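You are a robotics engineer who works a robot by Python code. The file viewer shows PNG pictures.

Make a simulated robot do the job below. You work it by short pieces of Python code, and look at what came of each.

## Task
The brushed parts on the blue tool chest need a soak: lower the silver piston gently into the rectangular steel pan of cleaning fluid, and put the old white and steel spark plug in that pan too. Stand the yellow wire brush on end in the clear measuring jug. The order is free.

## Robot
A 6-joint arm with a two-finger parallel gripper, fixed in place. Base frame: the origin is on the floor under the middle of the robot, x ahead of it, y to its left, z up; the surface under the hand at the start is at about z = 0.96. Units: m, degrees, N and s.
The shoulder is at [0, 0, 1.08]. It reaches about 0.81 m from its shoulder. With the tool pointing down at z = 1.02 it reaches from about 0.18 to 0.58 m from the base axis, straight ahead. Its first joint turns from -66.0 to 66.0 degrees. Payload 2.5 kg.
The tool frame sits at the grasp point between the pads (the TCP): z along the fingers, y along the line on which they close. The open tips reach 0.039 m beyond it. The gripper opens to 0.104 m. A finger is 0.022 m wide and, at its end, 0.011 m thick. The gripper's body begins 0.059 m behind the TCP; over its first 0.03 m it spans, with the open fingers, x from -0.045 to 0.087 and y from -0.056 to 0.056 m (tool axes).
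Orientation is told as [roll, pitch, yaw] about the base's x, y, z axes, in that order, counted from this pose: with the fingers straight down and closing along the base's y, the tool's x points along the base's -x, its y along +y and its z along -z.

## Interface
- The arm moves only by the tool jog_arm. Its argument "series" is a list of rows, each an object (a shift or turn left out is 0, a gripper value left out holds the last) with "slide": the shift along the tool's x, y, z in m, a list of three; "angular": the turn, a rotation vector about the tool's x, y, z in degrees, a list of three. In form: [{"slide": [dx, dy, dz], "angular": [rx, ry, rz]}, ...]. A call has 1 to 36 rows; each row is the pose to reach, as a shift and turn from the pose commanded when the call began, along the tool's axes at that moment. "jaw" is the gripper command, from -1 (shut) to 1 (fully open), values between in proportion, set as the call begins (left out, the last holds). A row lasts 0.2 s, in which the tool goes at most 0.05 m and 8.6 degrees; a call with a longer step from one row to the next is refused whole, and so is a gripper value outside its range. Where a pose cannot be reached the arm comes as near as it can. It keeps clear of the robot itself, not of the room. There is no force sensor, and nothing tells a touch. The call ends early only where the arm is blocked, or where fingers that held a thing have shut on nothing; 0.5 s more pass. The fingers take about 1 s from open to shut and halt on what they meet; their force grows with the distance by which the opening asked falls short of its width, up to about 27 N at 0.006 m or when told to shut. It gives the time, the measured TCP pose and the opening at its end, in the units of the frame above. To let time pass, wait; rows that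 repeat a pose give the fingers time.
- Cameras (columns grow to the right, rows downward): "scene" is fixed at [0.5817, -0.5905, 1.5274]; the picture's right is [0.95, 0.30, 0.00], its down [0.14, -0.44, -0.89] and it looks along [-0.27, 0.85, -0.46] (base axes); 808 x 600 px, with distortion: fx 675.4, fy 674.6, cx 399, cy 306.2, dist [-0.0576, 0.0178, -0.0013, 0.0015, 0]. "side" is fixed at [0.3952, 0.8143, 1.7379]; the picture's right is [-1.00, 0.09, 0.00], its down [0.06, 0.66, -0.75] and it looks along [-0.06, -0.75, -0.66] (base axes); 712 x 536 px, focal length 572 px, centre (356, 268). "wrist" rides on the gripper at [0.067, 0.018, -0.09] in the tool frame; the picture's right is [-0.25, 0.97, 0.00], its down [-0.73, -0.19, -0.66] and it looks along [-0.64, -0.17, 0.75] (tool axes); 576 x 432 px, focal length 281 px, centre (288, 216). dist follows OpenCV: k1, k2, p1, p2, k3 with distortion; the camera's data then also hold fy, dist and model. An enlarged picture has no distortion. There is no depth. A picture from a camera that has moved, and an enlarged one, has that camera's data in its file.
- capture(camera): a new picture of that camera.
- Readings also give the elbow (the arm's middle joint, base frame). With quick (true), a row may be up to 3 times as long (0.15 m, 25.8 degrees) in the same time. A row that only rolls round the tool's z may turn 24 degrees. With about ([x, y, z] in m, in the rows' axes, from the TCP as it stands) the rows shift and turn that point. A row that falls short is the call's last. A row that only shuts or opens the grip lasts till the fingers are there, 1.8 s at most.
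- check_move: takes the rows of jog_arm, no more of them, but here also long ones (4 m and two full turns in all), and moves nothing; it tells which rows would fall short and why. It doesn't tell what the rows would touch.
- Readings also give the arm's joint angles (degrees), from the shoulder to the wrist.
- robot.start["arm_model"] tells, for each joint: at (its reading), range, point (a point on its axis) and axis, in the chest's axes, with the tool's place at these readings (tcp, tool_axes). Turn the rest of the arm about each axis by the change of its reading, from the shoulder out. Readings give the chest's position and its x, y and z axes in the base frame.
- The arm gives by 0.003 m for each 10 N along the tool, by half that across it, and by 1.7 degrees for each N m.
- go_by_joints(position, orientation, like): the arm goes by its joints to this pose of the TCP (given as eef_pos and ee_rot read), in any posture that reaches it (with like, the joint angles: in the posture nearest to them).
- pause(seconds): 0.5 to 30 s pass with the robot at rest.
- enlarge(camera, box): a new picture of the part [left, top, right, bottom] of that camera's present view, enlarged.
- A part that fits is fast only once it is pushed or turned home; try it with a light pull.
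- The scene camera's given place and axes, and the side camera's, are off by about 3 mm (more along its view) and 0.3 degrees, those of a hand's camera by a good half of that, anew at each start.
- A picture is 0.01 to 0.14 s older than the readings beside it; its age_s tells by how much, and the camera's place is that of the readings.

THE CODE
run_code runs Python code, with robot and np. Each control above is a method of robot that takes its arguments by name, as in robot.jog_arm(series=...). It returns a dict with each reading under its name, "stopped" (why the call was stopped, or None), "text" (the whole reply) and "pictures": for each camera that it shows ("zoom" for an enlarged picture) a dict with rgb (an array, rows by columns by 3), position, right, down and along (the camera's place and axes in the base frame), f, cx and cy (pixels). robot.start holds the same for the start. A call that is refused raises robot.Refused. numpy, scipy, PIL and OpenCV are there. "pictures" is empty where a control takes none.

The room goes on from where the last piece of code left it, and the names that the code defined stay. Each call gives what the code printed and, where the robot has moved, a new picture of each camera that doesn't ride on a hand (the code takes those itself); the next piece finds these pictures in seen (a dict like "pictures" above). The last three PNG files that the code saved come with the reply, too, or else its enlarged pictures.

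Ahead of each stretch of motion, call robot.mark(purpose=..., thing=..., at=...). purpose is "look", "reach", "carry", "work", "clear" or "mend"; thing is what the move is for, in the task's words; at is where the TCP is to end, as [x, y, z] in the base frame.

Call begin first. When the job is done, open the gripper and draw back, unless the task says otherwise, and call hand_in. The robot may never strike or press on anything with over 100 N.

Request:
begin()

```text
The code runs in /workdir/runs/start0.
clock: 0.0
eef_pos: [0.2623, 0.1274, 1.2956]
ee_rot: [0.1, 0.0, -0.3]
finger_gap: 0.1038
joint angles: [-25.8, 1.7, 0.0, 73.5, -48.4, 132.2, -22.5]
elbow: [0.0335, 0.0161, 1.4073]
chest position: [0.0004, -0.0015, 1.0807]
chest axes: [[1.0, -0.0004, 0.0], [0.0004, 1.0, 0.0], [0.0, 0.0, 1.0]]
at 0 s; pictures: scene, side
```

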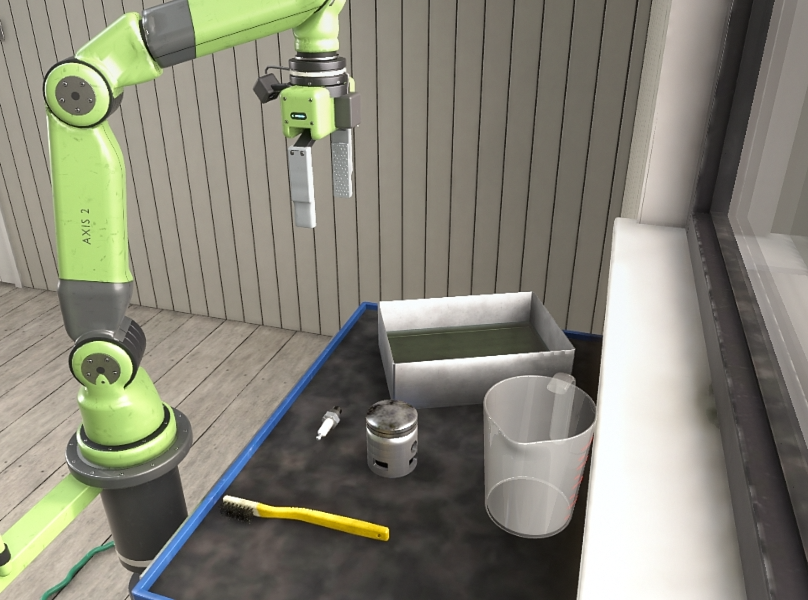

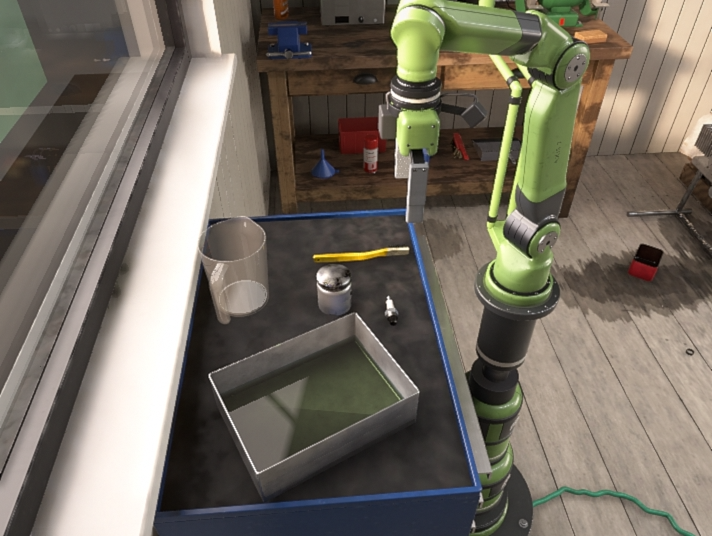

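```python
from PIL import Image
import cv2, json
s=robot.start
print({k:v for k,v in s.items() if k not in('pictures',)})
for c,p in s['pictures'].items():
    print(c,{k:v for k,v in p.items() if k!='rgb'})
w=robot.capture(camera='wrist')
print(w['text'])
print({k:v for k,v in w['pictures']['wrist'].items() if k!='rgb'})
W0=w['pictures']['wrist']
Image.fromarray(W0['rgb']).resize((1152,864),Image.LANCZOS).save('w0.png')
z1=robot.enlarge(camera='scene',box=[200,380,440,560])['pictures']['zoom']
z2=robot.enlarge(camera='side',box=[290,230,430,335])['pictures']['zoom']
print({k:v for k,v in z1.items() if k!='rgb'},z1['rgb'].shape)
Image.fromarray(z1['rgb']).save('z1.png');Image.fromarray(z2['rgb']).save('z2.png')
```

```text
{'stopped': None, 'text': 'clock: 0.0\neef_pos: [0.2623, 0.1274, 1.2956]\nee_rot: [0.1, 0.0, -0.3]\nfinger_gap: 0.1038\njoint angles: [-25.8, 1.7, 0.0, 73.5, -48.4, 132.2, -22.5]\nelbow: [0.0335, 0.0161, 1.4073]\nchest position: [0.0004, -0.0015, 1.0807]\nchest axes: [[1.0, -0.0004, 0.0], [0.0004, 1.0, 0.0], [0.0, 0.0, 1.0]]', 'clock': 0.0, 'eef_pos': [0.2623, 0.1274, 1.2956], 'ee_rot': [0.1, 0.0, -0.3], 'finger_gap': 0.1038, 'joint angles': [-25.8, 1.7, 0.0, 73.5, -48.4, 132.2, -22.5], 'elbow': [0.0335, 0.0161, 1.4073], 'chest position': [0.0004, -0.0015, 1.0807], 'chest axes': [[1.0, -0.0004, 0.0], [0.0004, 1.0, 0.0], [0.0, 0.0, 1.0]], 'arm_model': {'at': [-25.82, 1.68, 0.0, 73.55, -48.36, 132.2, -22.52], 'range': [[-64.0, 64.0], [-84.0, 118.0], [0.0, 0.0], [2.0, 147.0], [-164.0, 164.0], [-164.0, 164.0], [-172.0, 172.0]], 'point': [[0.0, 0.0, -0.115], [0.0, 0.0, 0.0], [0.0026, 0.0013, 0.099], [0.0333, 0.0161, 0.3291], [0.1023, 0.0495, 0.3775], [0.2621, 0.1268, 0.4243], [0.2621, 0.127, 0.3603]], 'axis': [[0.0, 0.0, -1.0], [-0.4356, 0.9001, 0.0], [0.0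, 0.0, 0.0], [-0.4356, 0.9001, 0.0], [0.8704, 0.4212, 0.2549], [0.3332, 0.8005, -0.4982], [0.0006, 0.0022, -1.0]], 'slides': [False, False, False, False, False, False, False], 'tcp': [0.2622, 0.1273, 0.2158], 'tool_axes': [[-1.0, 0.0016, -0.0006], [0.0016, 1.0, 0.0022], [0.0006, 0.0022, -1.0]]}}
scene {'position': array([ 0.5817, -0.5905,  1.5274]), 'right': array([0.9527, 0.3038, 0.    ]), 'down': array([ 0.1393, -0.4368, -0.8887]), 'along': array([-0.27  ,  0.8467, -0.4584]), 'f': 675.4, 'cx': 399.0, 'cy': 306.2, 'fy': 674.6, 'dist': array([-0.0576,  0.0178, -0.0013,  0.0015,  0.    ]), 'model': 'radial', 'age_s': 0.105}
wrist {'position': array([0.1934, 0.145 , 1.3864]), 'right': array([0.2547, 0.967 , 0.0026]), 'down': array([ 0.7283, -0.1936,  0.6574]), 'along': array([ 0.6361, -0.1655, -0.7536]), 'f': 281.1, 'cx': 288.0, 'cy': 216.0, 'age_s': 0.103}
side {'position': array([0.3952, 0.8143, 1.7379]), 'right': array([-0.9963,  0.0855,  0.    ]), 'down': array([ 0.0568,  0.6613, -0.748 ]), 'along': array([-0.064 , -0.7453, -0.6637]), 'f': 571.6, 'cx': 356.0, 'cy': 268.0, 'age_s': 0.12}
taken
{'position': array([0.1934, 0.145 , 1.3864]), 'right': array([0.2547, 0.967 , 0.0026]), 'down': array([ 0.7283, -0.1936,  0.6574]), 'along': array([ 0.6361, -0.1655, -0.7536]), 'f': 281.1, 'cx': 288.0, 'cy': 216.0, 'age_s': 0.103}
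{'position': array([ 0.5817, -0.5905,  1.5274]), 'right': array([0.9527, 0.3038, 0.    ]), 'down': array([ 0.1393, -0.4368, -0.8887]), 'along': array([-0.27  ,  0.8467, -0.4584]), 'f': 2212.1, 'cx': 667.5, 'cy': -242.5, 'age_s': 0.105} (603, 808, 3)
at 0 s; pictures: w0.png, z1.png, z2.png
```

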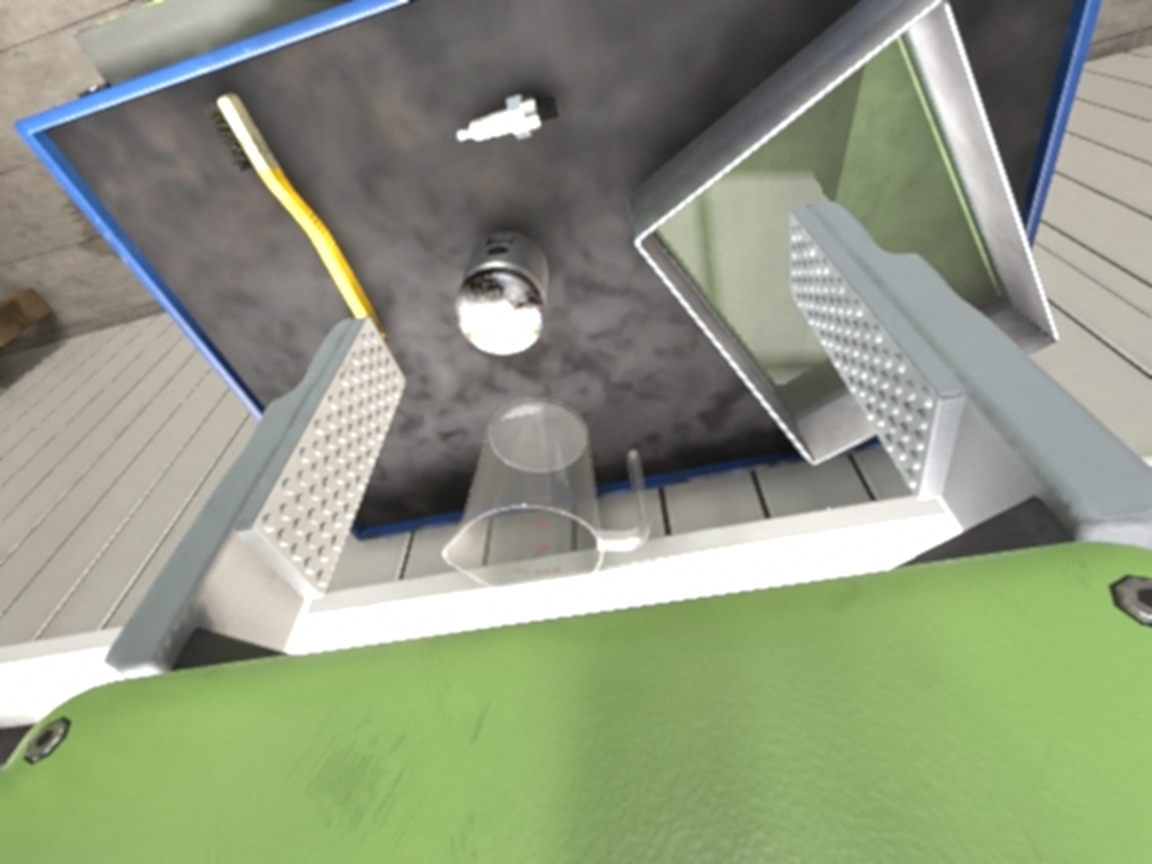

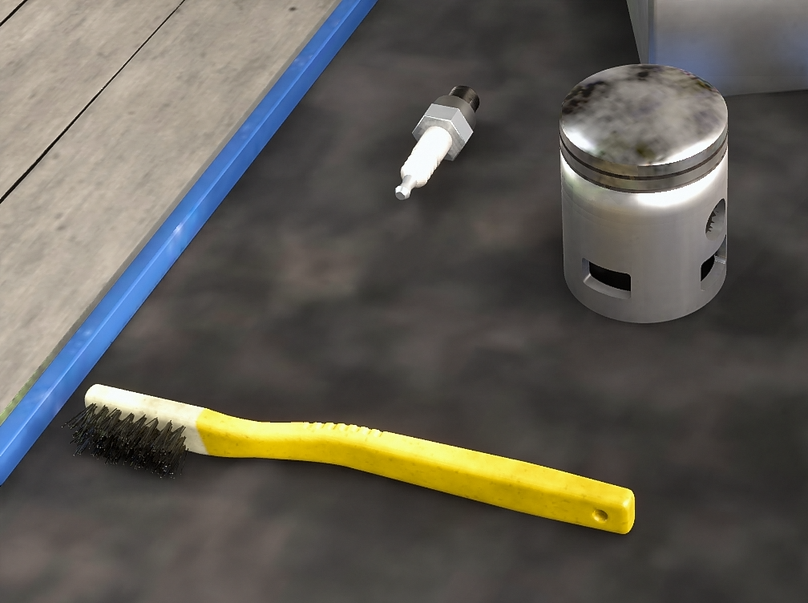

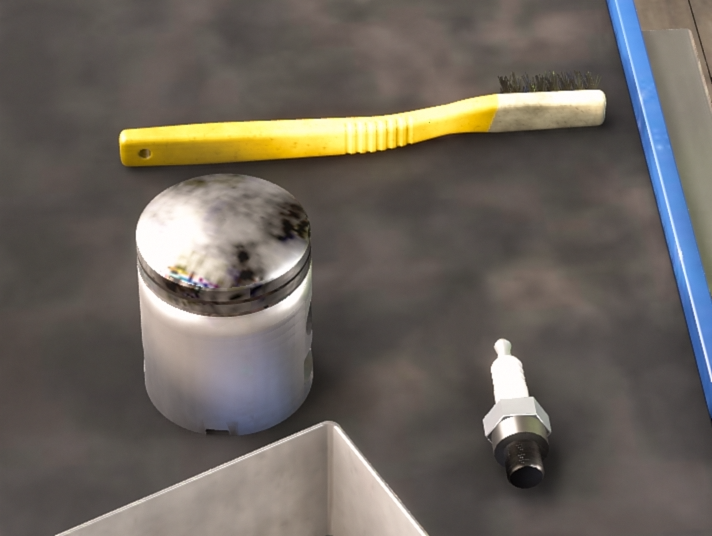

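```python
def ray(p,u,v):
    if 'dist' in p and p.get('dist') is not None:
        K=np.array([[p['f'],0,p['cx']],[0,p.get('fy',p['f']),p['cy']],[0,0,1]])
        x,y=cv2.undistortPoints(np.array([[[u,v]]],float),K,np.array(p['dist']))[0,0]
    else:
        x,y=(u-p['cx'])/p['f'],(v-p['cy'])/p['f']
    d=np.array(p['along'])+x*np.array(p['right'])+y*np.array(p['down'])
    return np.array(p['position']),d/np.linalg.norm(d)
def onz(p,u,v,z):
    o,d=ray(p,u,v); return o+d*(z-o[2])/d[2]
def tri(*obs):
    A=np.zeros((3,3));b=np.zeros(3);rs=[ray(*o) for o in obs]
    for o,d in rs:
        M=np.eye(3)-np.outer(d,d);A+=M;b+=M@o
    X=np.linalg.solve(A,b)
    return X,[round(float(np.linalg.norm(np.cross(X-o,d))),4) for o,d in rs]
def proj(p,X):
    X=np.atleast_2d(X)-np.array(p['position'])
    c=np.stack([X@np.array(p['right']),X@np.array(p['down']),X@np.array(p['along'])],1)
    if p.get('dist') is not None:
        K=np.array([[p['f'],0,p['cx']],[0,p.get('fy',p['f']),p['cy']],[0,0,1]])
        return cv2.projectPoints(c,np.zeros(3),np.zeros(3),K,np.array(p['dist']))[0][:,0]
    return np.stack([p['cx']+p['f']*c[:,0]/c[:,2],p['cy']+p['f']*c[:,1]/c[:,2]],1)
np.set_printoptions(precision=4,suppress=True)
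S0=s['pictures']['scene'];D0=s['pictures']['side']
def zoom(cam,box,name=None):
    z=robot.enlarge(camera=cam,box=box)['pictures']['zoom']
    if name: Image.fromarray(z['rgb']).save(name)
    return z
print('plug tip',tri((z1,402,193),(z2,502,345),(W0,229,67.5)))
print('plug end',tri((z1,466,98),(z2,526,473),(W0,277.5,53.5)))
print('hole',tri((z1,600,515),(z2,145,153)))
print('brush end top',tri((z1,632,491),(z2,121,132)))
print('brush head top',tri((z1,90,388),(z2,603,93),(W0,114,48)))
print('piston top',tri((z1,644,110),(z2,224,226),(W0,250,157)))
z3=zoom('scene',[450,350,630,550],'z3.png');z4=zoom('side',[170,205,310,335],'z4.png')
z5=zoom('wrist',[200,180,350,310],'z5.png')
```

```text
plug tip (array([0.2676, 0.0449, 0.972 ]), [0.001, 0.0011, 0.0002])
plug end (array([0.2679, 0.1115, 0.9725]), [0.0011, 0.0016, 0.0009])
hole (array([ 0.3963, -0.0842,  0.966 ]), [0.0004, 0.0004])
brush end top (array([ 0.4062, -0.0828,  0.9788]), [0.0013, 0.0013])
brush head top (array([ 0.2086, -0.0903,  0.9754]), [0.0015, 0.0033, 0.0028])
piston top (array([0.3697, 0.0433, 1.0369]), [0.0012, 0.0018, 0.0015])
at 0 s; pictures: z3.png, z4.png, z5.png
```

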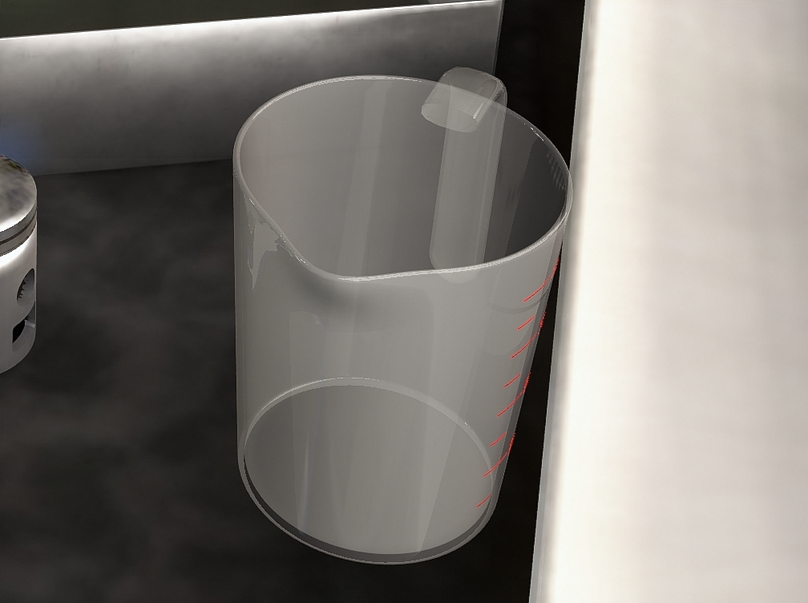

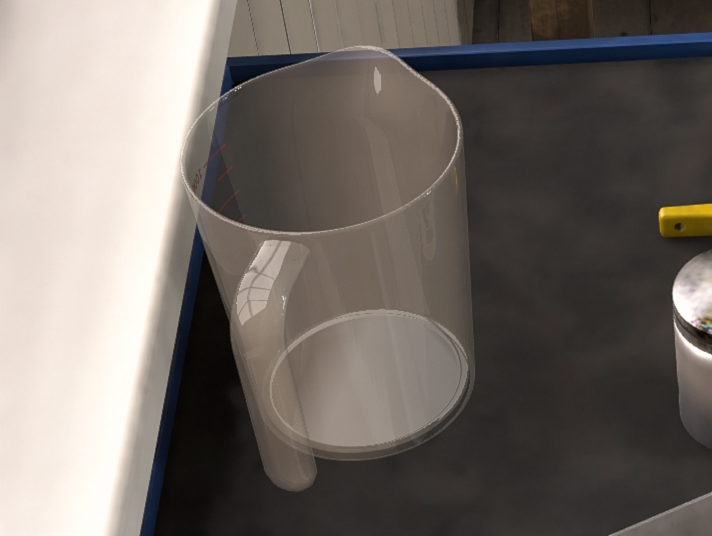

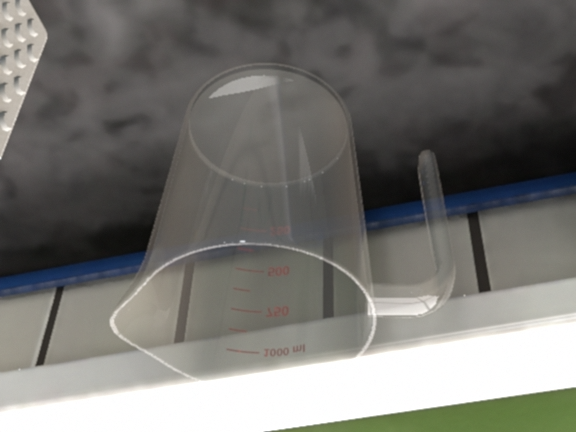

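```python
from scipy.optimize import least_squares
def fitcircle(obs,x0,fixz=None):
    def r(x):
        z=x[2] if fixz is None else fixz
        return [np.linalg.norm(onz(p,u,v,z)[:2]-x[:2])-x[3] for p,pts in obs for u,v in pts]
    o=least_squares(r,x0);return o.x,np.abs(o.fun).max()
print('rim',fitcircle([(z3,[(235,150),(262,106),(310,83),(370,75),(420,79),(530,122),(560,155),(571,195),(555,228),(520,251)]),
  (z4,[(181,162),(195,198),(240,225),(300,234),(370,222),(430,190),(462,135),(200,115)]),
  (z5,[(240,242),(300,252),(350,278),(374,320),(195,250)])],[.54,0,1.1,.06]))
print('base',fitcircle([(z3,[(238,462),(260,513),(320,553),(390,565),(450,550),(490,515)]),(z4,[(474,385),(455,425),(400,453),(350,460)]),(z5,[(262,63),(215,76),(310,72),(343,100)])],[.54,0,.96,.05]))
print('floor',fitcircle([(z3,[(245,445),(280,397),(350,377),(420,391),(470,425)]),(z4,[(385,311),(330,320),(280,358),(440,325),(468,370)]),(z5,[(270,185),(220,170),(320,172)])],[.54,0,.96,.05]))
print('spout',tri((z3,345,280),(z4,368,46),(z5,111,322)))
z6=zoom('scene',[365,275,605,420],'z6.png');z7=zoom('side',[195,300,435,510],'z7.png')
```

```text
rim (array([0.5463, 0.0127, 1.1071, 0.0586]), np.float64(0.001175853578488796))
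base (array([0.5459, 0.0131, 0.9637, 0.05  ]), np.float64(0.0022777490711717516))
floor (array([0.5457, 0.0139, 0.9668, 0.0468]), np.float64(0.0018953135918040181))
spout (array([ 0.5333, -0.0565,  1.1052]), [0.0034, 0.0028, 0.0017])
at 0 s; pictures: z6.png, z7.png
```

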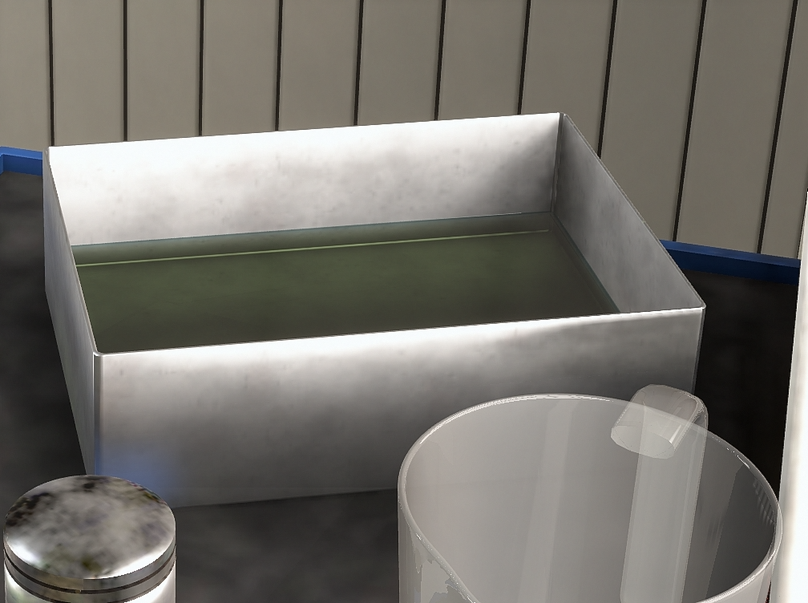

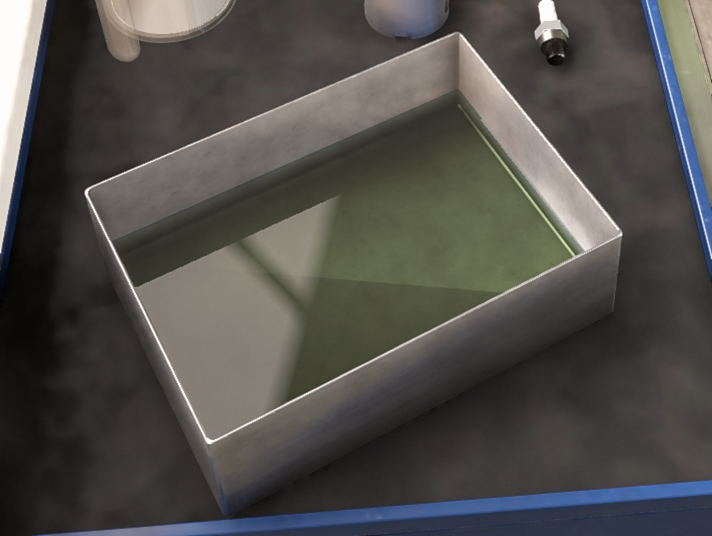

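```python
A=tri((z6,98,354),(z7,458,32),(W0,318.5,121));B=tri((z6,705,307),(z7,85,191),(W0,406.5,231));C=tri((z6,563,113),(z7,210,443),(W0,528,169.5));Dd=tri((z6,47,148),(z7,622,234),(W0,473,1))
for q in (A,B,C,Dd):print(q)
pan=np.array([A[0],B[0],C[0],Dd[0]]);print(pan.mean(0),np.linalg.norm(pan[1]-pan[0]),np.linalg.norm(pan[3]-pan[0]),np.degrees(np.arctan2(*(pan[1]-pan[0])[1::-1])))
def zat(p,u,v,xy):
    o,d=ray(p,u,v);t=(np.array(xy[:2])-o[:2])@d[:2]/(d[:2]@d[:2]);return o+t*d
print('fluid',zat(z6,553,212,pan[2]),zat(z7,459,90,pan[0]))
print('floor(app)',zat(z6,548,230,pan[2]),zat(z7,459,104,pan[0]))
print('bottom',zat(z7,613,311,pan[3]),zat(z7,226,518,pan[2]),zat(z6,45,291,pan[3]))
# sill
print('sill far corner',tri((S0,616,218),(W0,475,249)))
for z in (1.1,1.12,1.14,1.16,1.18):
    print(z,onz(S0,616,218,z),onz(S0,585,590,z),onz(D0,234,56,z),onz(D0,145,530,z),onz(W0,200,296,z),onz(W0,450,258,z))
print('piston base',fitcircle([(z1,[(565,275),(580,302),(610,318),(645,323),(690,314),(720,290)]),(z2,[(146,385),(160,412),(190,429),(250,433),(290,415),(311,385)])],[.37,.04,.96,.03]))
print('piston top',fitcircle([(z1,[(560,120),(580,151),(610,164),(645,167),(690,157),(720,135),(728,112)]),(z2,[(136,235),(150,265),(185,284),(225,290),(270,280),(303,255),(311,228)])],[.37,.04,1.03,.03]))
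z8=zoom('scene',[210,470,400,560],'z8.png');z9=zoom('side',[305,225,420,290],'z9.png');z10=zoom('wrist',[90,35,290,185],'z10.png')
```

```text
(array([0.3402, 0.1458, 1.0415]), [0.0009, 0.001, 0.0012])
(array([0.5706, 0.2565, 1.0411]), [0.0003, 0.0007, 0.0005])
(array([0.4894, 0.424 , 1.0405]), [0.0007, 0.0012, 0.0009])
(array([0.2599, 0.3144, 1.0409]), [0.0012, 0.0014, 0.0017])
[0.415  0.2852 1.041 ] 0.25556937854567735 0.18670986528667846 25.664301383487334
fluid [0.4889 0.424  0.9859] [0.3389 0.1459 0.9853]
floor(app) [0.4873 0.4238 0.9755] [0.3389 0.1459 0.9708]
bottom [0.2585 0.3147 0.964 ] [0.4909 0.4244 0.9607] [0.2578 0.3136 0.9607]
sill far corner (array([0.5742, 0.3407, 1.1613]), [0.0527, 0.0527])
1.1 [0.6058 0.6629 1.1   ] [ 0.6099 -0.2105  1.1   ] [ 0.6059 -0.8517  1.1   ] [0.6042 0.5141 1.1   ] [ 0.5789 -0.1192  1.1   ] [0.584  0.3039 1.1   ]
1.12 [0.6047 0.6043 1.12  ] [ 0.6085 -0.2283  1.12  ] [ 0.5993 -0.7994  1.12  ] [0.5977 0.5235 1.12  ] [ 0.552  -0.1007  1.12  ] [0.5567 0.2928 1.12  ]
1.14 [0.6036 0.5456 1.14  ] [ 0.6072 -0.2461  1.14  ] [ 0.5927 -0.7472  1.14  ] [0.5911 0.5329 1.14  ] [ 0.5251 -0.0823  1.14  ] [0.5294 0.2817 1.14  ]
1.16 [0.6024 0.487  1.16  ] [ 0.6059 -0.2639  1.16  ] [ 0.5861 -0.695   1.16  ] [0.5846 0.5423 1.16  ] [ 0.4981 -0.0638  1.16  ] [0.5021 0.2706 1.16  ]
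1.18 [0.6013 0.4283 1.18  ] [ 0.6046 -0.2817  1.18  ] [ 0.5795 -0.6427  1.18  ] [0.578  0.5517 1.18  ] [ 0.4712 -0.0454  1.18  ] [0.4749 0.2595 1.18  ]
piston base (array([0.37  , 0.0422, 0.9621, 0.031 ]), np.float64(0.0010780873328636552))
piston top (array([0.3699, 0.0414, 1.0355, 0.0314]), np.float64(0.0013910848991824792))
at 0 s; pictures: z8.png, z9.png, z10.png
```

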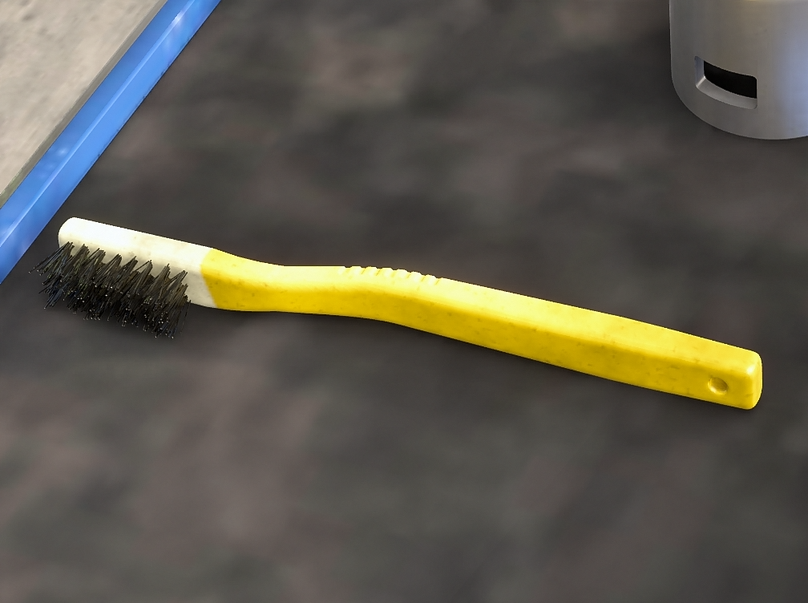

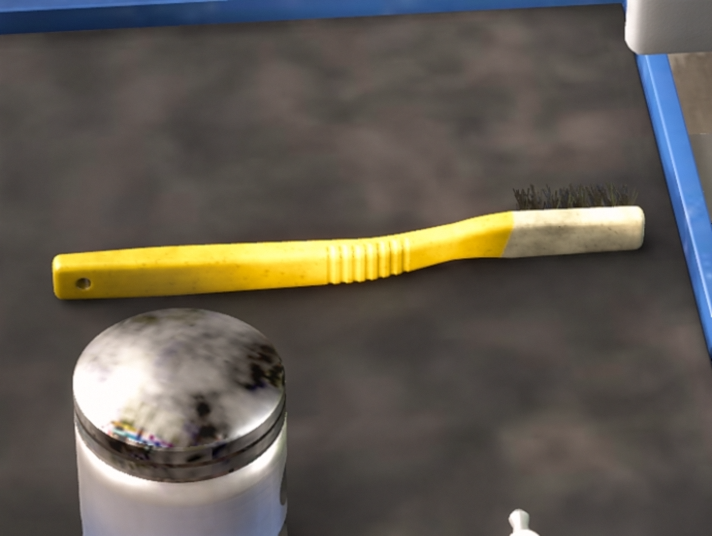

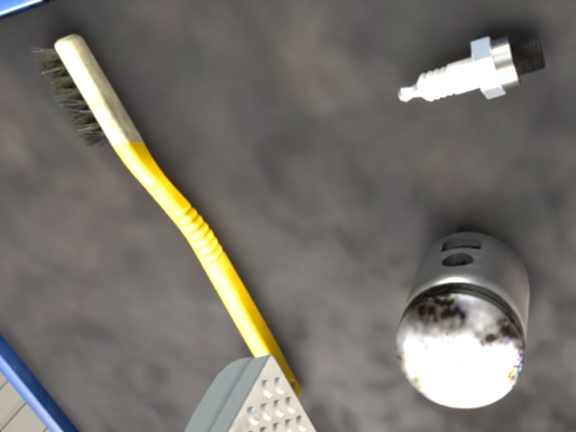

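```python
from scipy.spatial.transform import Rotation as Rot, Slerp
from scipy.interpolate import PchipInterpolator, CubicSpline
AM=s['arm_model'];R0=np.diag([-1.,1,-1])
def RPY(r,p,y): return Rot.from_euler('xyz',[r,p,y],degrees=True).as_matrix()@R0
def toRPY(R): return Rot.from_matrix(R@R0.T).as_euler('xyz',degrees=True)
CH=np.array([0,0,1.08])
def fk(q,pts=False):
    R=np.eye(3);t=np.zeros(3);P=[]
    for i in range(7):
        a=np.array(AM['axis'][i]);p=np.array(AM['point'][i]);P.append(R@p+t+CH)
        if np.linalg.norm(a)<.5: continue
        Ri=Rot.from_rotvec(a/np.linalg.norm(a)*np.radians(q[i]-AM['at'][i])).as_matrix()
        t=t+R@(p-Ri@p);R=R@Ri
    out=(R@np.array(AM['tcp'])+t+CH,R@np.array(AM['tool_axes']).T)
    return out+(np.array(P),) if pts else out
idx=[0,1,3,4,5,6];lo=np.array([AM['range'][i][0] for i in idx]);hi=np.array([AM['range'][i][1] for i in idx])
def ik(p,R,q0):
    def f(x):
        q=np.zeros(7);q[idx]=x;pp,RR=fk(q)
        return np.r_[(pp-p)*1000,np.degrees(Rot.from_matrix(RR@R.T).as_rotvec())*3]
    o=least_squares(f,np.clip(np.array(q0,float)[idx],lo+.01,hi-.01),bounds=(lo,hi));q=np.zeros(7);q[idx]=o.x
    return q,float(np.linalg.norm(o.fun))
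cmd=[np.array(s['eef_pos']),RPY(0.05,0,-0.1)];last=s
def rows(poses):
    p0,Rc=cmd
    return [{'slide':(Rc.T@(p-p0)).tolist(),'angular':np.degrees(Rot.from_matrix(Rc.T@R).as_rotvec()).tolist()} for p,R in poses]
def path(way,v=0.036,w=6.5,blend=0.05,end=0.004,acc=0.012,start=None):
    """rounded path through waypoints, eased at both ends; steps are per row"""
    from scipy.ndimage import uniform_filter1d
    way=[tuple(start or cmd)]+[(np.array(p,float),R) for p,R in way]
    P=np.array([a for a,_ in way]);RR=Rot.from_matrix([b for _,b in way])
    L=np.maximum(np.maximum(np.linalg.norm(np.diff(P,axis=0),axis=1),np.degrees((RR[:-1].inv()*RR[1:]).magnitude())*v/w),1e-5)
    S=np.r_[0,np.cumsum(L)];n=int(S[-1]/0.0005)+3;ss=np.linspace(0,S[-1],n)
    Q=Slerp(S,RR)(np.clip(ss,0,S[-1])).as_quat()
    for i in range(1,n):
        if Q[i]@Q[i-1]<0:Q[i]*=-1
    X=np.c_[np.stack([np.interp(ss,S,P[:,k]) for k in range(3)],1),Q]
    k=min(int(blend/0.0005),n-1)
    if len(way)>2:
        Xp=np.r_[2*X[0]-X[k:0:-1],X,2*X[-1]-X[-2:-k-2:-1]]
        X=uniform_filter1d(Xp,2*k+1,axis=0)[k:-k]
    vel=np.minimum(v,np.minimum(np.sqrt(0.004**2+2*acc*ss),np.minimum(np.sqrt(end**2+2*acc*(S[-1]-ss)),end+0.45*(S[-1]-ss))))
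    T=np.r_[0,np.cumsum(np.diff(ss)/(0.5*(vel[1:]+vel[:-1])))];N=int(np.ceil(T[-1]))
    tt=np.linspace(0,T[-1],N+1)[1:]
    Y=np.stack([np.interp(tt,T,X[:,k]) for k in range(7)],1)
    return [(y[:3],Rot.from_quat(y[3:]).as_matrix()) for y in Y]
def go(poses,jaw=None):
    global last
    kw={} if jaw is None else {'jaw':jaw}
    r=robot.jog_arm(series=rows(poses),**kw);last=r
    print(r['text'],'| stopped',r['stopped'])
    if r['stopped'] is None: cmd[0],cmd[1]=poses[-1][0].copy(),poses[-1][1].copy()
    else: cmd[0],cmd[1]=np.array(r['eef_pos']),RPY(*r['ee_rot'])
    print('cmd',cmd[0],toRPY(cmd[1]))
    return r
def chk(poses): print(len(poses),robot.check_move(series=rows(poses))['text'])
def jawfor(g): return 2*g/0.104-1
q0=np.array(s['joint angles'])
for nm,p,R in [('piston',[.37,.042,1.04],RPY(0,0,0)),('up',[.37,.042,1.15],RPY(0,0,0)),('over pan',[.44,.295,1.15],RPY(0,0,25)),('pan',[.44,.295,1.04],RPY(0,0,25)),('plug',[.268,.088,1.003],RPY(0,0,90)),('plug-',[.268,.088,1.003],RPY(0,0,-90)),('plug pan',[.355,.255,1.003],RPY(0,0,90)),
   ('brush0',[.27,-.085,1.003],RPY(0,0,0)),('brush20',[.26,-.085,1.003],RPY(0,-20,10)),('brush30',[.255,-.085,1.0],RPY(0,-30,10))]:
    print(nm,*ik(np.array(p),R,q0),R[:,2])
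g1=zoom('scene',[240,50,400,240],'g1.png');g2=zoom('side',[360,80,500,230],'g2.png')
```

```text
piston [ -6.4717  19.5247   0.     105.6824 -17.4203  64.2011 -10.9497] 4.296515670387916e-11 [ 0.  0. -1.]
up [ -6.4709  13.4602   0.      89.9479 -27.1386  91.3996 -20.6659] 2.704923422348862e-13 [ 0.  0. -1.]
over pan [-33.8342  51.4824   0.      23.9407 -48.3371 132.0138 -39.4987] 7.315977396453326e-12 [ 0.  0. -1.]
pan [-33.8351  47.1949   0.      56.1286 -27.1832  91.5095 -18.3463] 2.8517353104347794e-13 [ 0.  0. -1.]
plug [-18.169   10.4102   0.     129.2416 -12.2522  46.9426 -84.0873] 1.8795915575987335e-13 [ 0.  0. -1.]
plug- [-18.1718  10.4162   0.     129.233  -12.2528  46.9456  95.9144] 1.0256098940970131e-13 [ 0.  0. -1.]
plug pan [-35.6831  32.4512   0.      92.4926 -17.5217  64.5199 -71.8394] 1.3578022671496425e-13 [ 0.  0. -1.]
brush0 [ 17.4797  10.5508   0.     129.0386 -12.273   47.0165 -29.7571] 2.9300640055858226e-13 [ 0.  0. -1.]
brush20 [ 27.1795   2.3795   0.     143.9707  28.9663  24.3636 -74.9326] 4.820610374572125e-13 [ 0.3368  0.0594 -0.9397]
brush30 [  33.9459    2.6916    0.      147.       55.1679   26.6055 -107.73  ] 13.06071845878012 [ 0.4924  0.0868 -0.866 ]
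at 0 s; pictures: g1.png, g2.png
```

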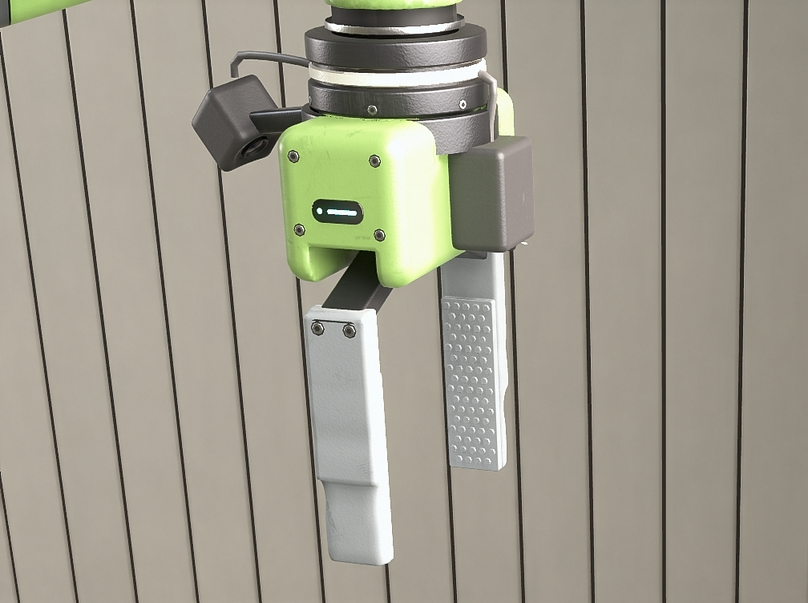

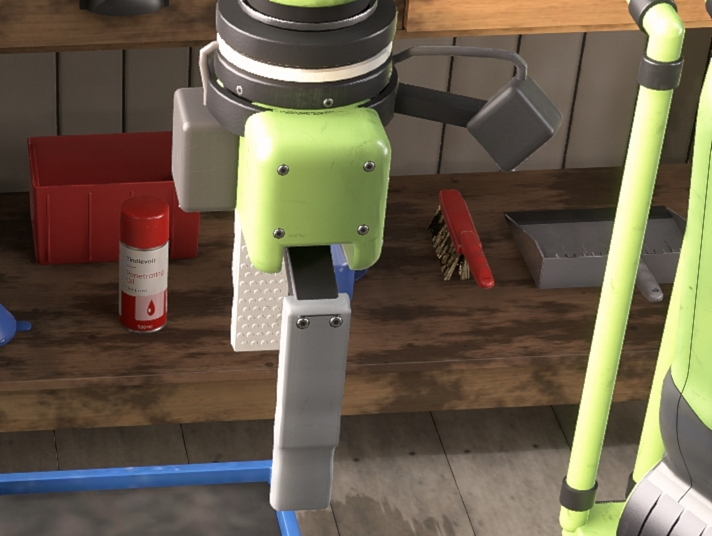

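```python
tp=np.array(s['eef_pos'])
print(proj(g1,[tp+[-.011,-.063,-.039],tp+[.011,-.063,-.039],tp+[-.011,.052,-.039],tp+[.011,.052,-.039]]))
print(proj(g2,[tp+[-.011,.063,-.039],tp+[.011,.063,-.039],tp+[.011,-.052,-.039]]))
print(2*proj(W0,[tp+[-.011,.052,-.039],tp+[.011,.052,-.039],tp+[-.011,-.052,-.039],tp+[.011,-.052,-.039]]))
Rp=RPY(0,0,0);PG=np.array([.370,.042,1.037])
ps=path([([.370,.042,1.16],Rp),(PG,Rp)],blend=0.06)
chk(ps)
robot.mark(purpose='reach',thing='silver piston',at=PG.tolist())
go(ps,jaw=1)
def wrist(name):
    p=robot.capture(camera='wrist')['pictures']['wrist'];Image.fromarray(p['rgb']).resize((1152,864),Image.LANCZOS).save(name);return p
W1=wrist('w1.png');a1=zoom('scene',[300,330,500,490],'a1.png');a2=zoom('side',[260,210,410,330],'a2.png')
```

```text
[[335.3398 558.7022]
 [390.9399 565.2349]
 [456.4362 464.4125]
 [506.5729 469.5531]]
[[323.2958 515.4571]
 [267.1952 518.401 ]
 [227.1766 356.4417]]
[[783.8456 214.7927]
 [785.5357 299.0716]
 [372.5553 317.8133]
 [410.0007 384.0335]]
13 every row is in reach
clock: 3.0
eef_pos: [0.3698, 0.042, 1.037]
ee_rot: [0.1, 0.0, -0.4]
finger_gap: 0.1038
joint angles: [-6.4, 19.8, 0.0, 106.0, -17.0, 63.5, -10.7]
elbow: [0.1363, 0.0169, 1.3789]
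joints allow a turn about the tool's z of: [180.0, -160.0]
chest position: [0.0004, -0.0015, 1.0807]
chest axes: [[1.0, 0.0, 0.0], [0.0, 1.0, 0.0], [0.0, 0.0, 1.0]] | stopped None
cmd [0.37  0.042 1.037] [-0.  0. -0.]
at 3 s; pictures: scene, side, w1.png, a1.png, a2.png
```

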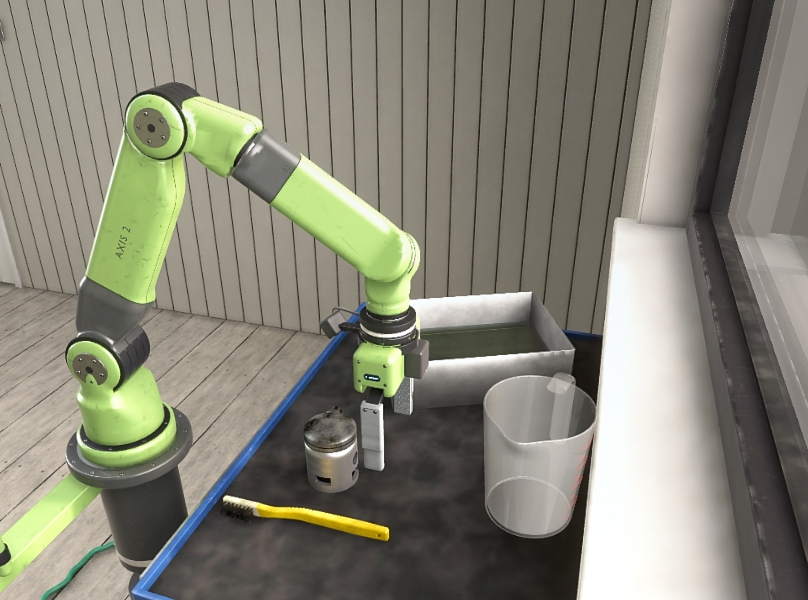

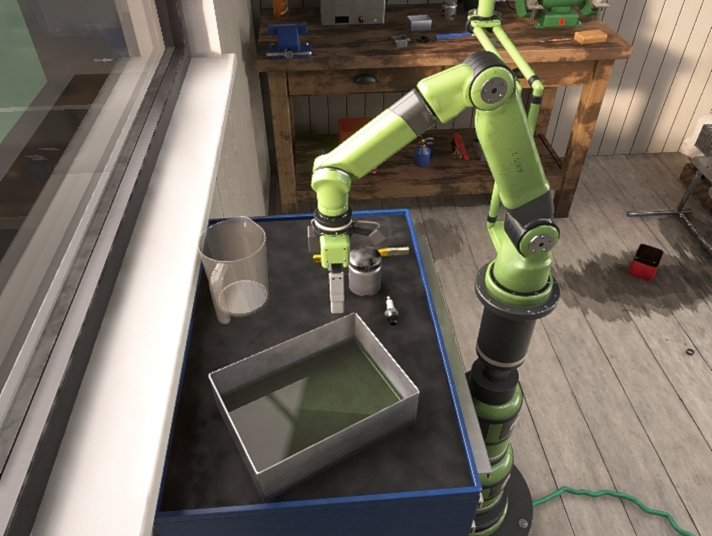

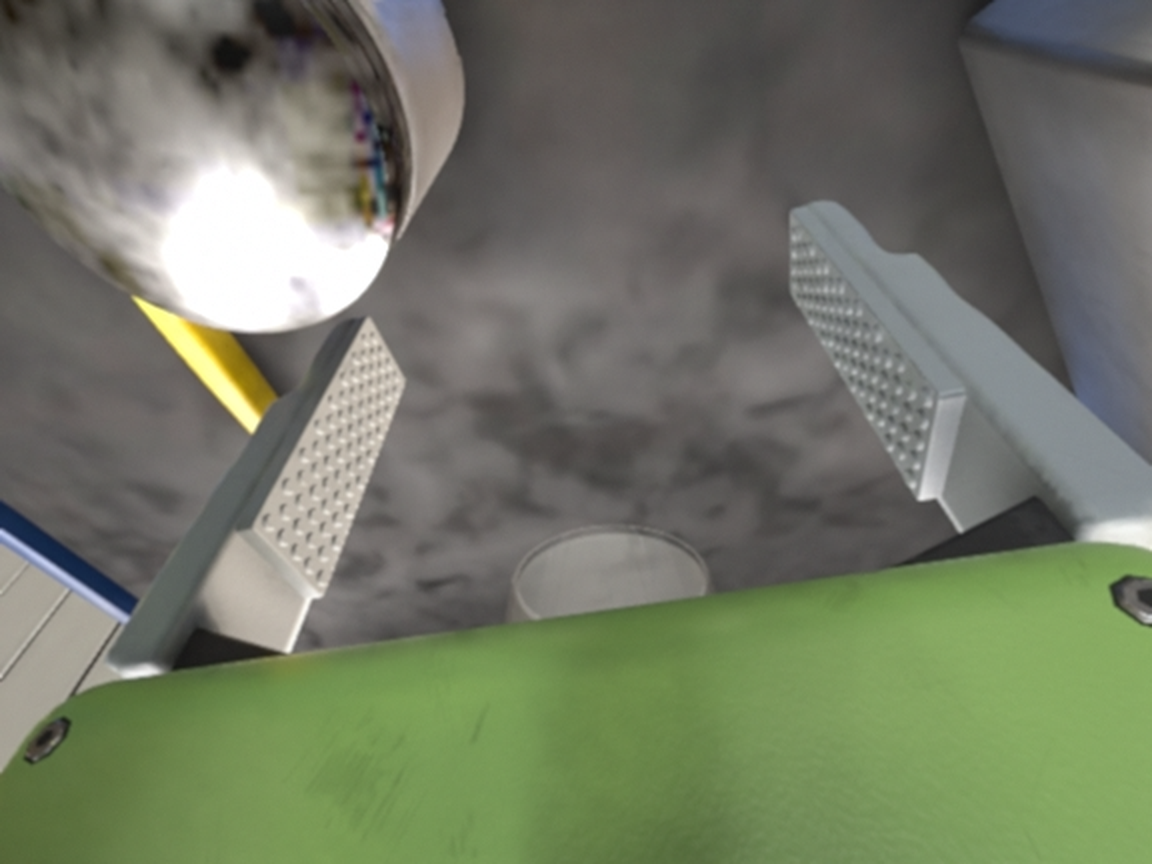

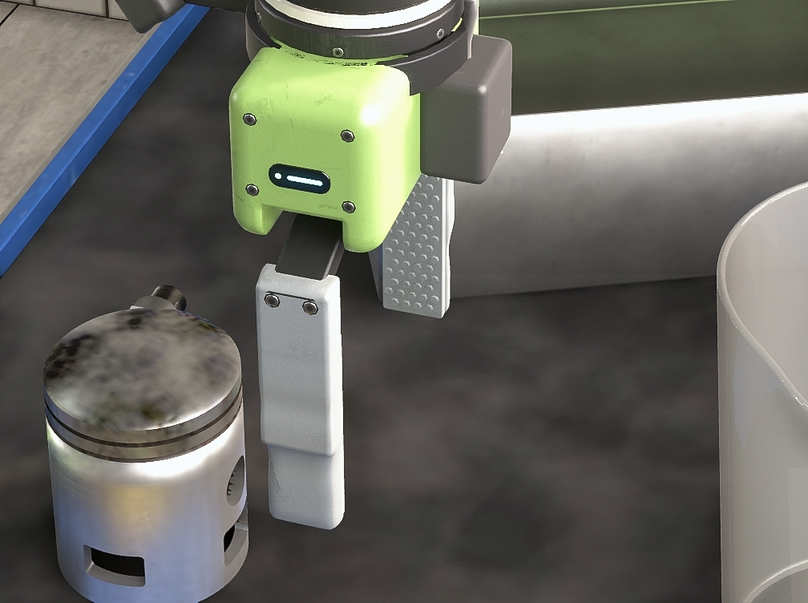

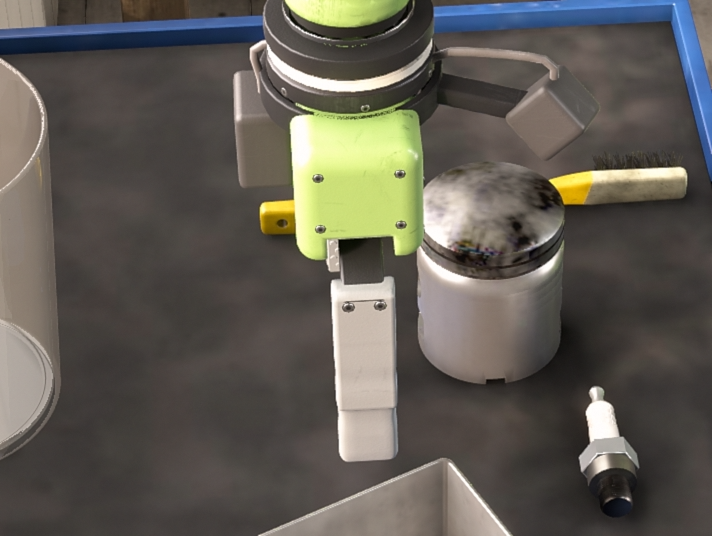

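```python
b1=zoom('scene',[270,395,410,500],'b1.png');b2=zoom('side',[320,235,420,310],'b2.png')
print('top',fitcircle([(a1,[(44,378),(62,411),(95,427),(135,432),(185,423),(225,397),(241,363)]),(a2,[(423,215),(440,240),(465,251),(495,255),(530,247),(555,229),(565,205)]),(W1,[(135,166),(100,161),(170,156),(195,125),(50,137),(10,102)])],[.32,0,1.03,.03]))
print('base',fitcircle([(a2,[(419,335),(432,362),(460,378),(520,379),(548,361),(560,335)]),(a1,[(58,565),(75,595),(225,592),(247,555)]),(W1,[(232,45),(227,20),(230,62)])],[.32,0,.96,.03]))
for nm,p,q in (('scene',S0,seen['scene']),('side',D0,seen['side'])):
    d=np.abs(p['rgb'].astype(int)-q['rgb']).max(2)
    if nm=='side': Image.fromarray(np.clip(d*4,0,255).astype('uint8')).save('diff.png')
print([np.round(p,3) for p,_ in ps])
```

```text
top (array([ 0.309 , -0.0054,  1.0355,  0.031 ]), np.float64(0.003568084096974622))
base (array([ 0.3086, -0.0049,  0.9634,  0.0323]), np.float64(0.0025953203839188532))
[array([0.268, 0.123, 1.289]), array([0.28 , 0.113, 1.274]), array([0.298, 0.099, 1.25 ]), array([0.318, 0.083, 1.225]), array([0.338, 0.067, 1.2  ]), array([0.354, 0.054, 1.174]), array([0.365, 0.046, 1.144]), array([0.37 , 0.042, 1.11 ]), array([0.37 , 0.042, 1.081]), array([0.37 , 0.042, 1.062]), array([0.37 , 0.042, 1.05 ]), array([0.37 , 0.042, 1.042]), array([0.37 , 0.042, 1.037])]
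at 3 s; pictures: b1.png, b2.png, diff.png
```

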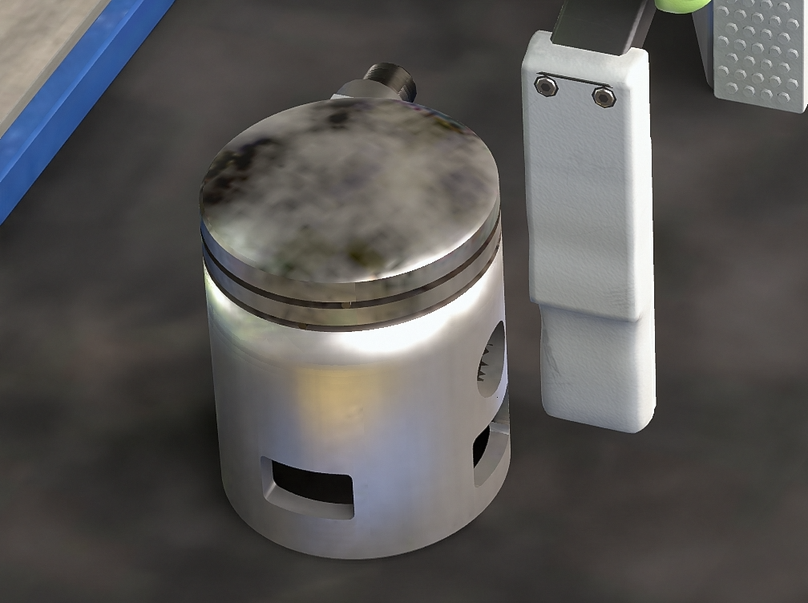

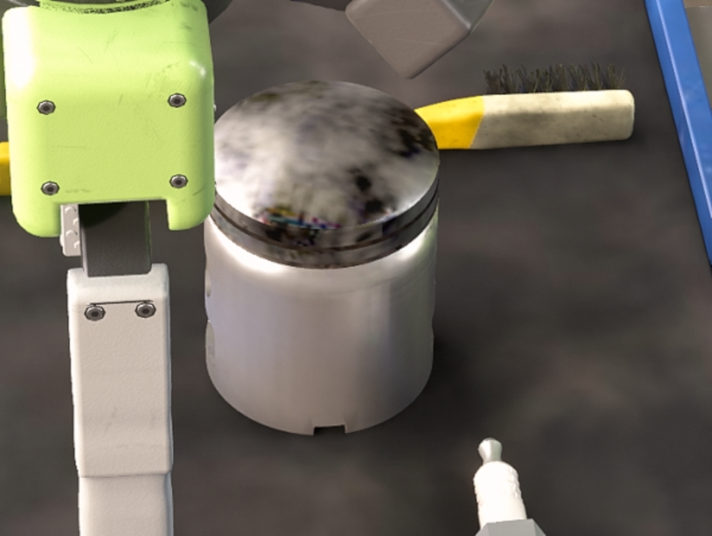

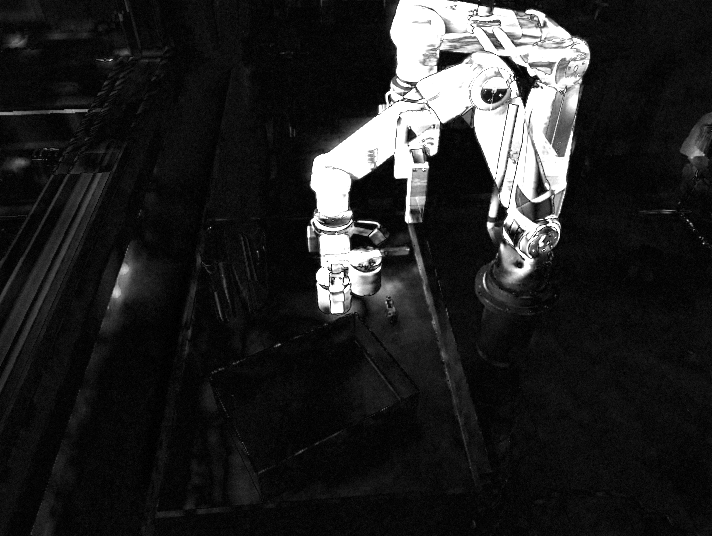

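```python
PG=np.array([.309,-.005,1.037])
cmd[1]=RPY(0.05,0,-0.25)
ps=path([([.367,-.002,1.037],Rp),(PG,Rp)],blend=0.025,v=0.022)
def clear(p):
    out=[]
    for y0,y1 in((-.070,-.052),(.052,.070)):
        c=np.array([np.clip(PG[0],p[0]-.012,p[0]+.012),np.clip(PG[1],p[1]+y0,p[1]+y1)]);out.append(np.linalg.norm(c-PG[:2])-.0315)
    return round(min(out),4)
cl=[clear(p) for p,_ in ps];print(cl);assert min(cl)>.012
chk(ps)
robot.mark(purpose='reach',thing='silver piston',at=PG.tolist())
go(ps)
W1=wrist('w1.png');a1=zoom('scene',[240,350,440,510],'a1.png');a2=zoom('side',[290,200,440,320],'a2.png')
```

```text
[np.float64(0.0188), np.float64(0.0244), np.float64(0.0274), np.float64(0.0241), np.float64(0.0202), np.float64(0.0199), np.float64(0.0203), np.float64(0.0205)]
8 every row is in reach
clock: 4.9
eef_pos: [0.3093, -0.0041, 1.0365]
ee_rot: [0.2, -0.2, 0.4]
finger_gap: 0.1038
joint angles: [1.2, 10.3, 0.0, 120.2, -15.1, 57.7, -17.2]
elbow: [0.0863, -0.0026, 1.3988]
joints allow a turn about the tool's z of: [190.0, -150.0]
chest position: [0.0004, -0.0015, 1.0807]
chest axes: [[1.0, 0.0, 0.0], [0.0, 1.0, 0.0], [0.0, 0.0, 1.0]] | stopped None
cmd [ 0.309 -0.005  1.037] [0. 0. 0.]
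at 5 s; pictures: scene, side, w1.png, a1.png, a2.png
```

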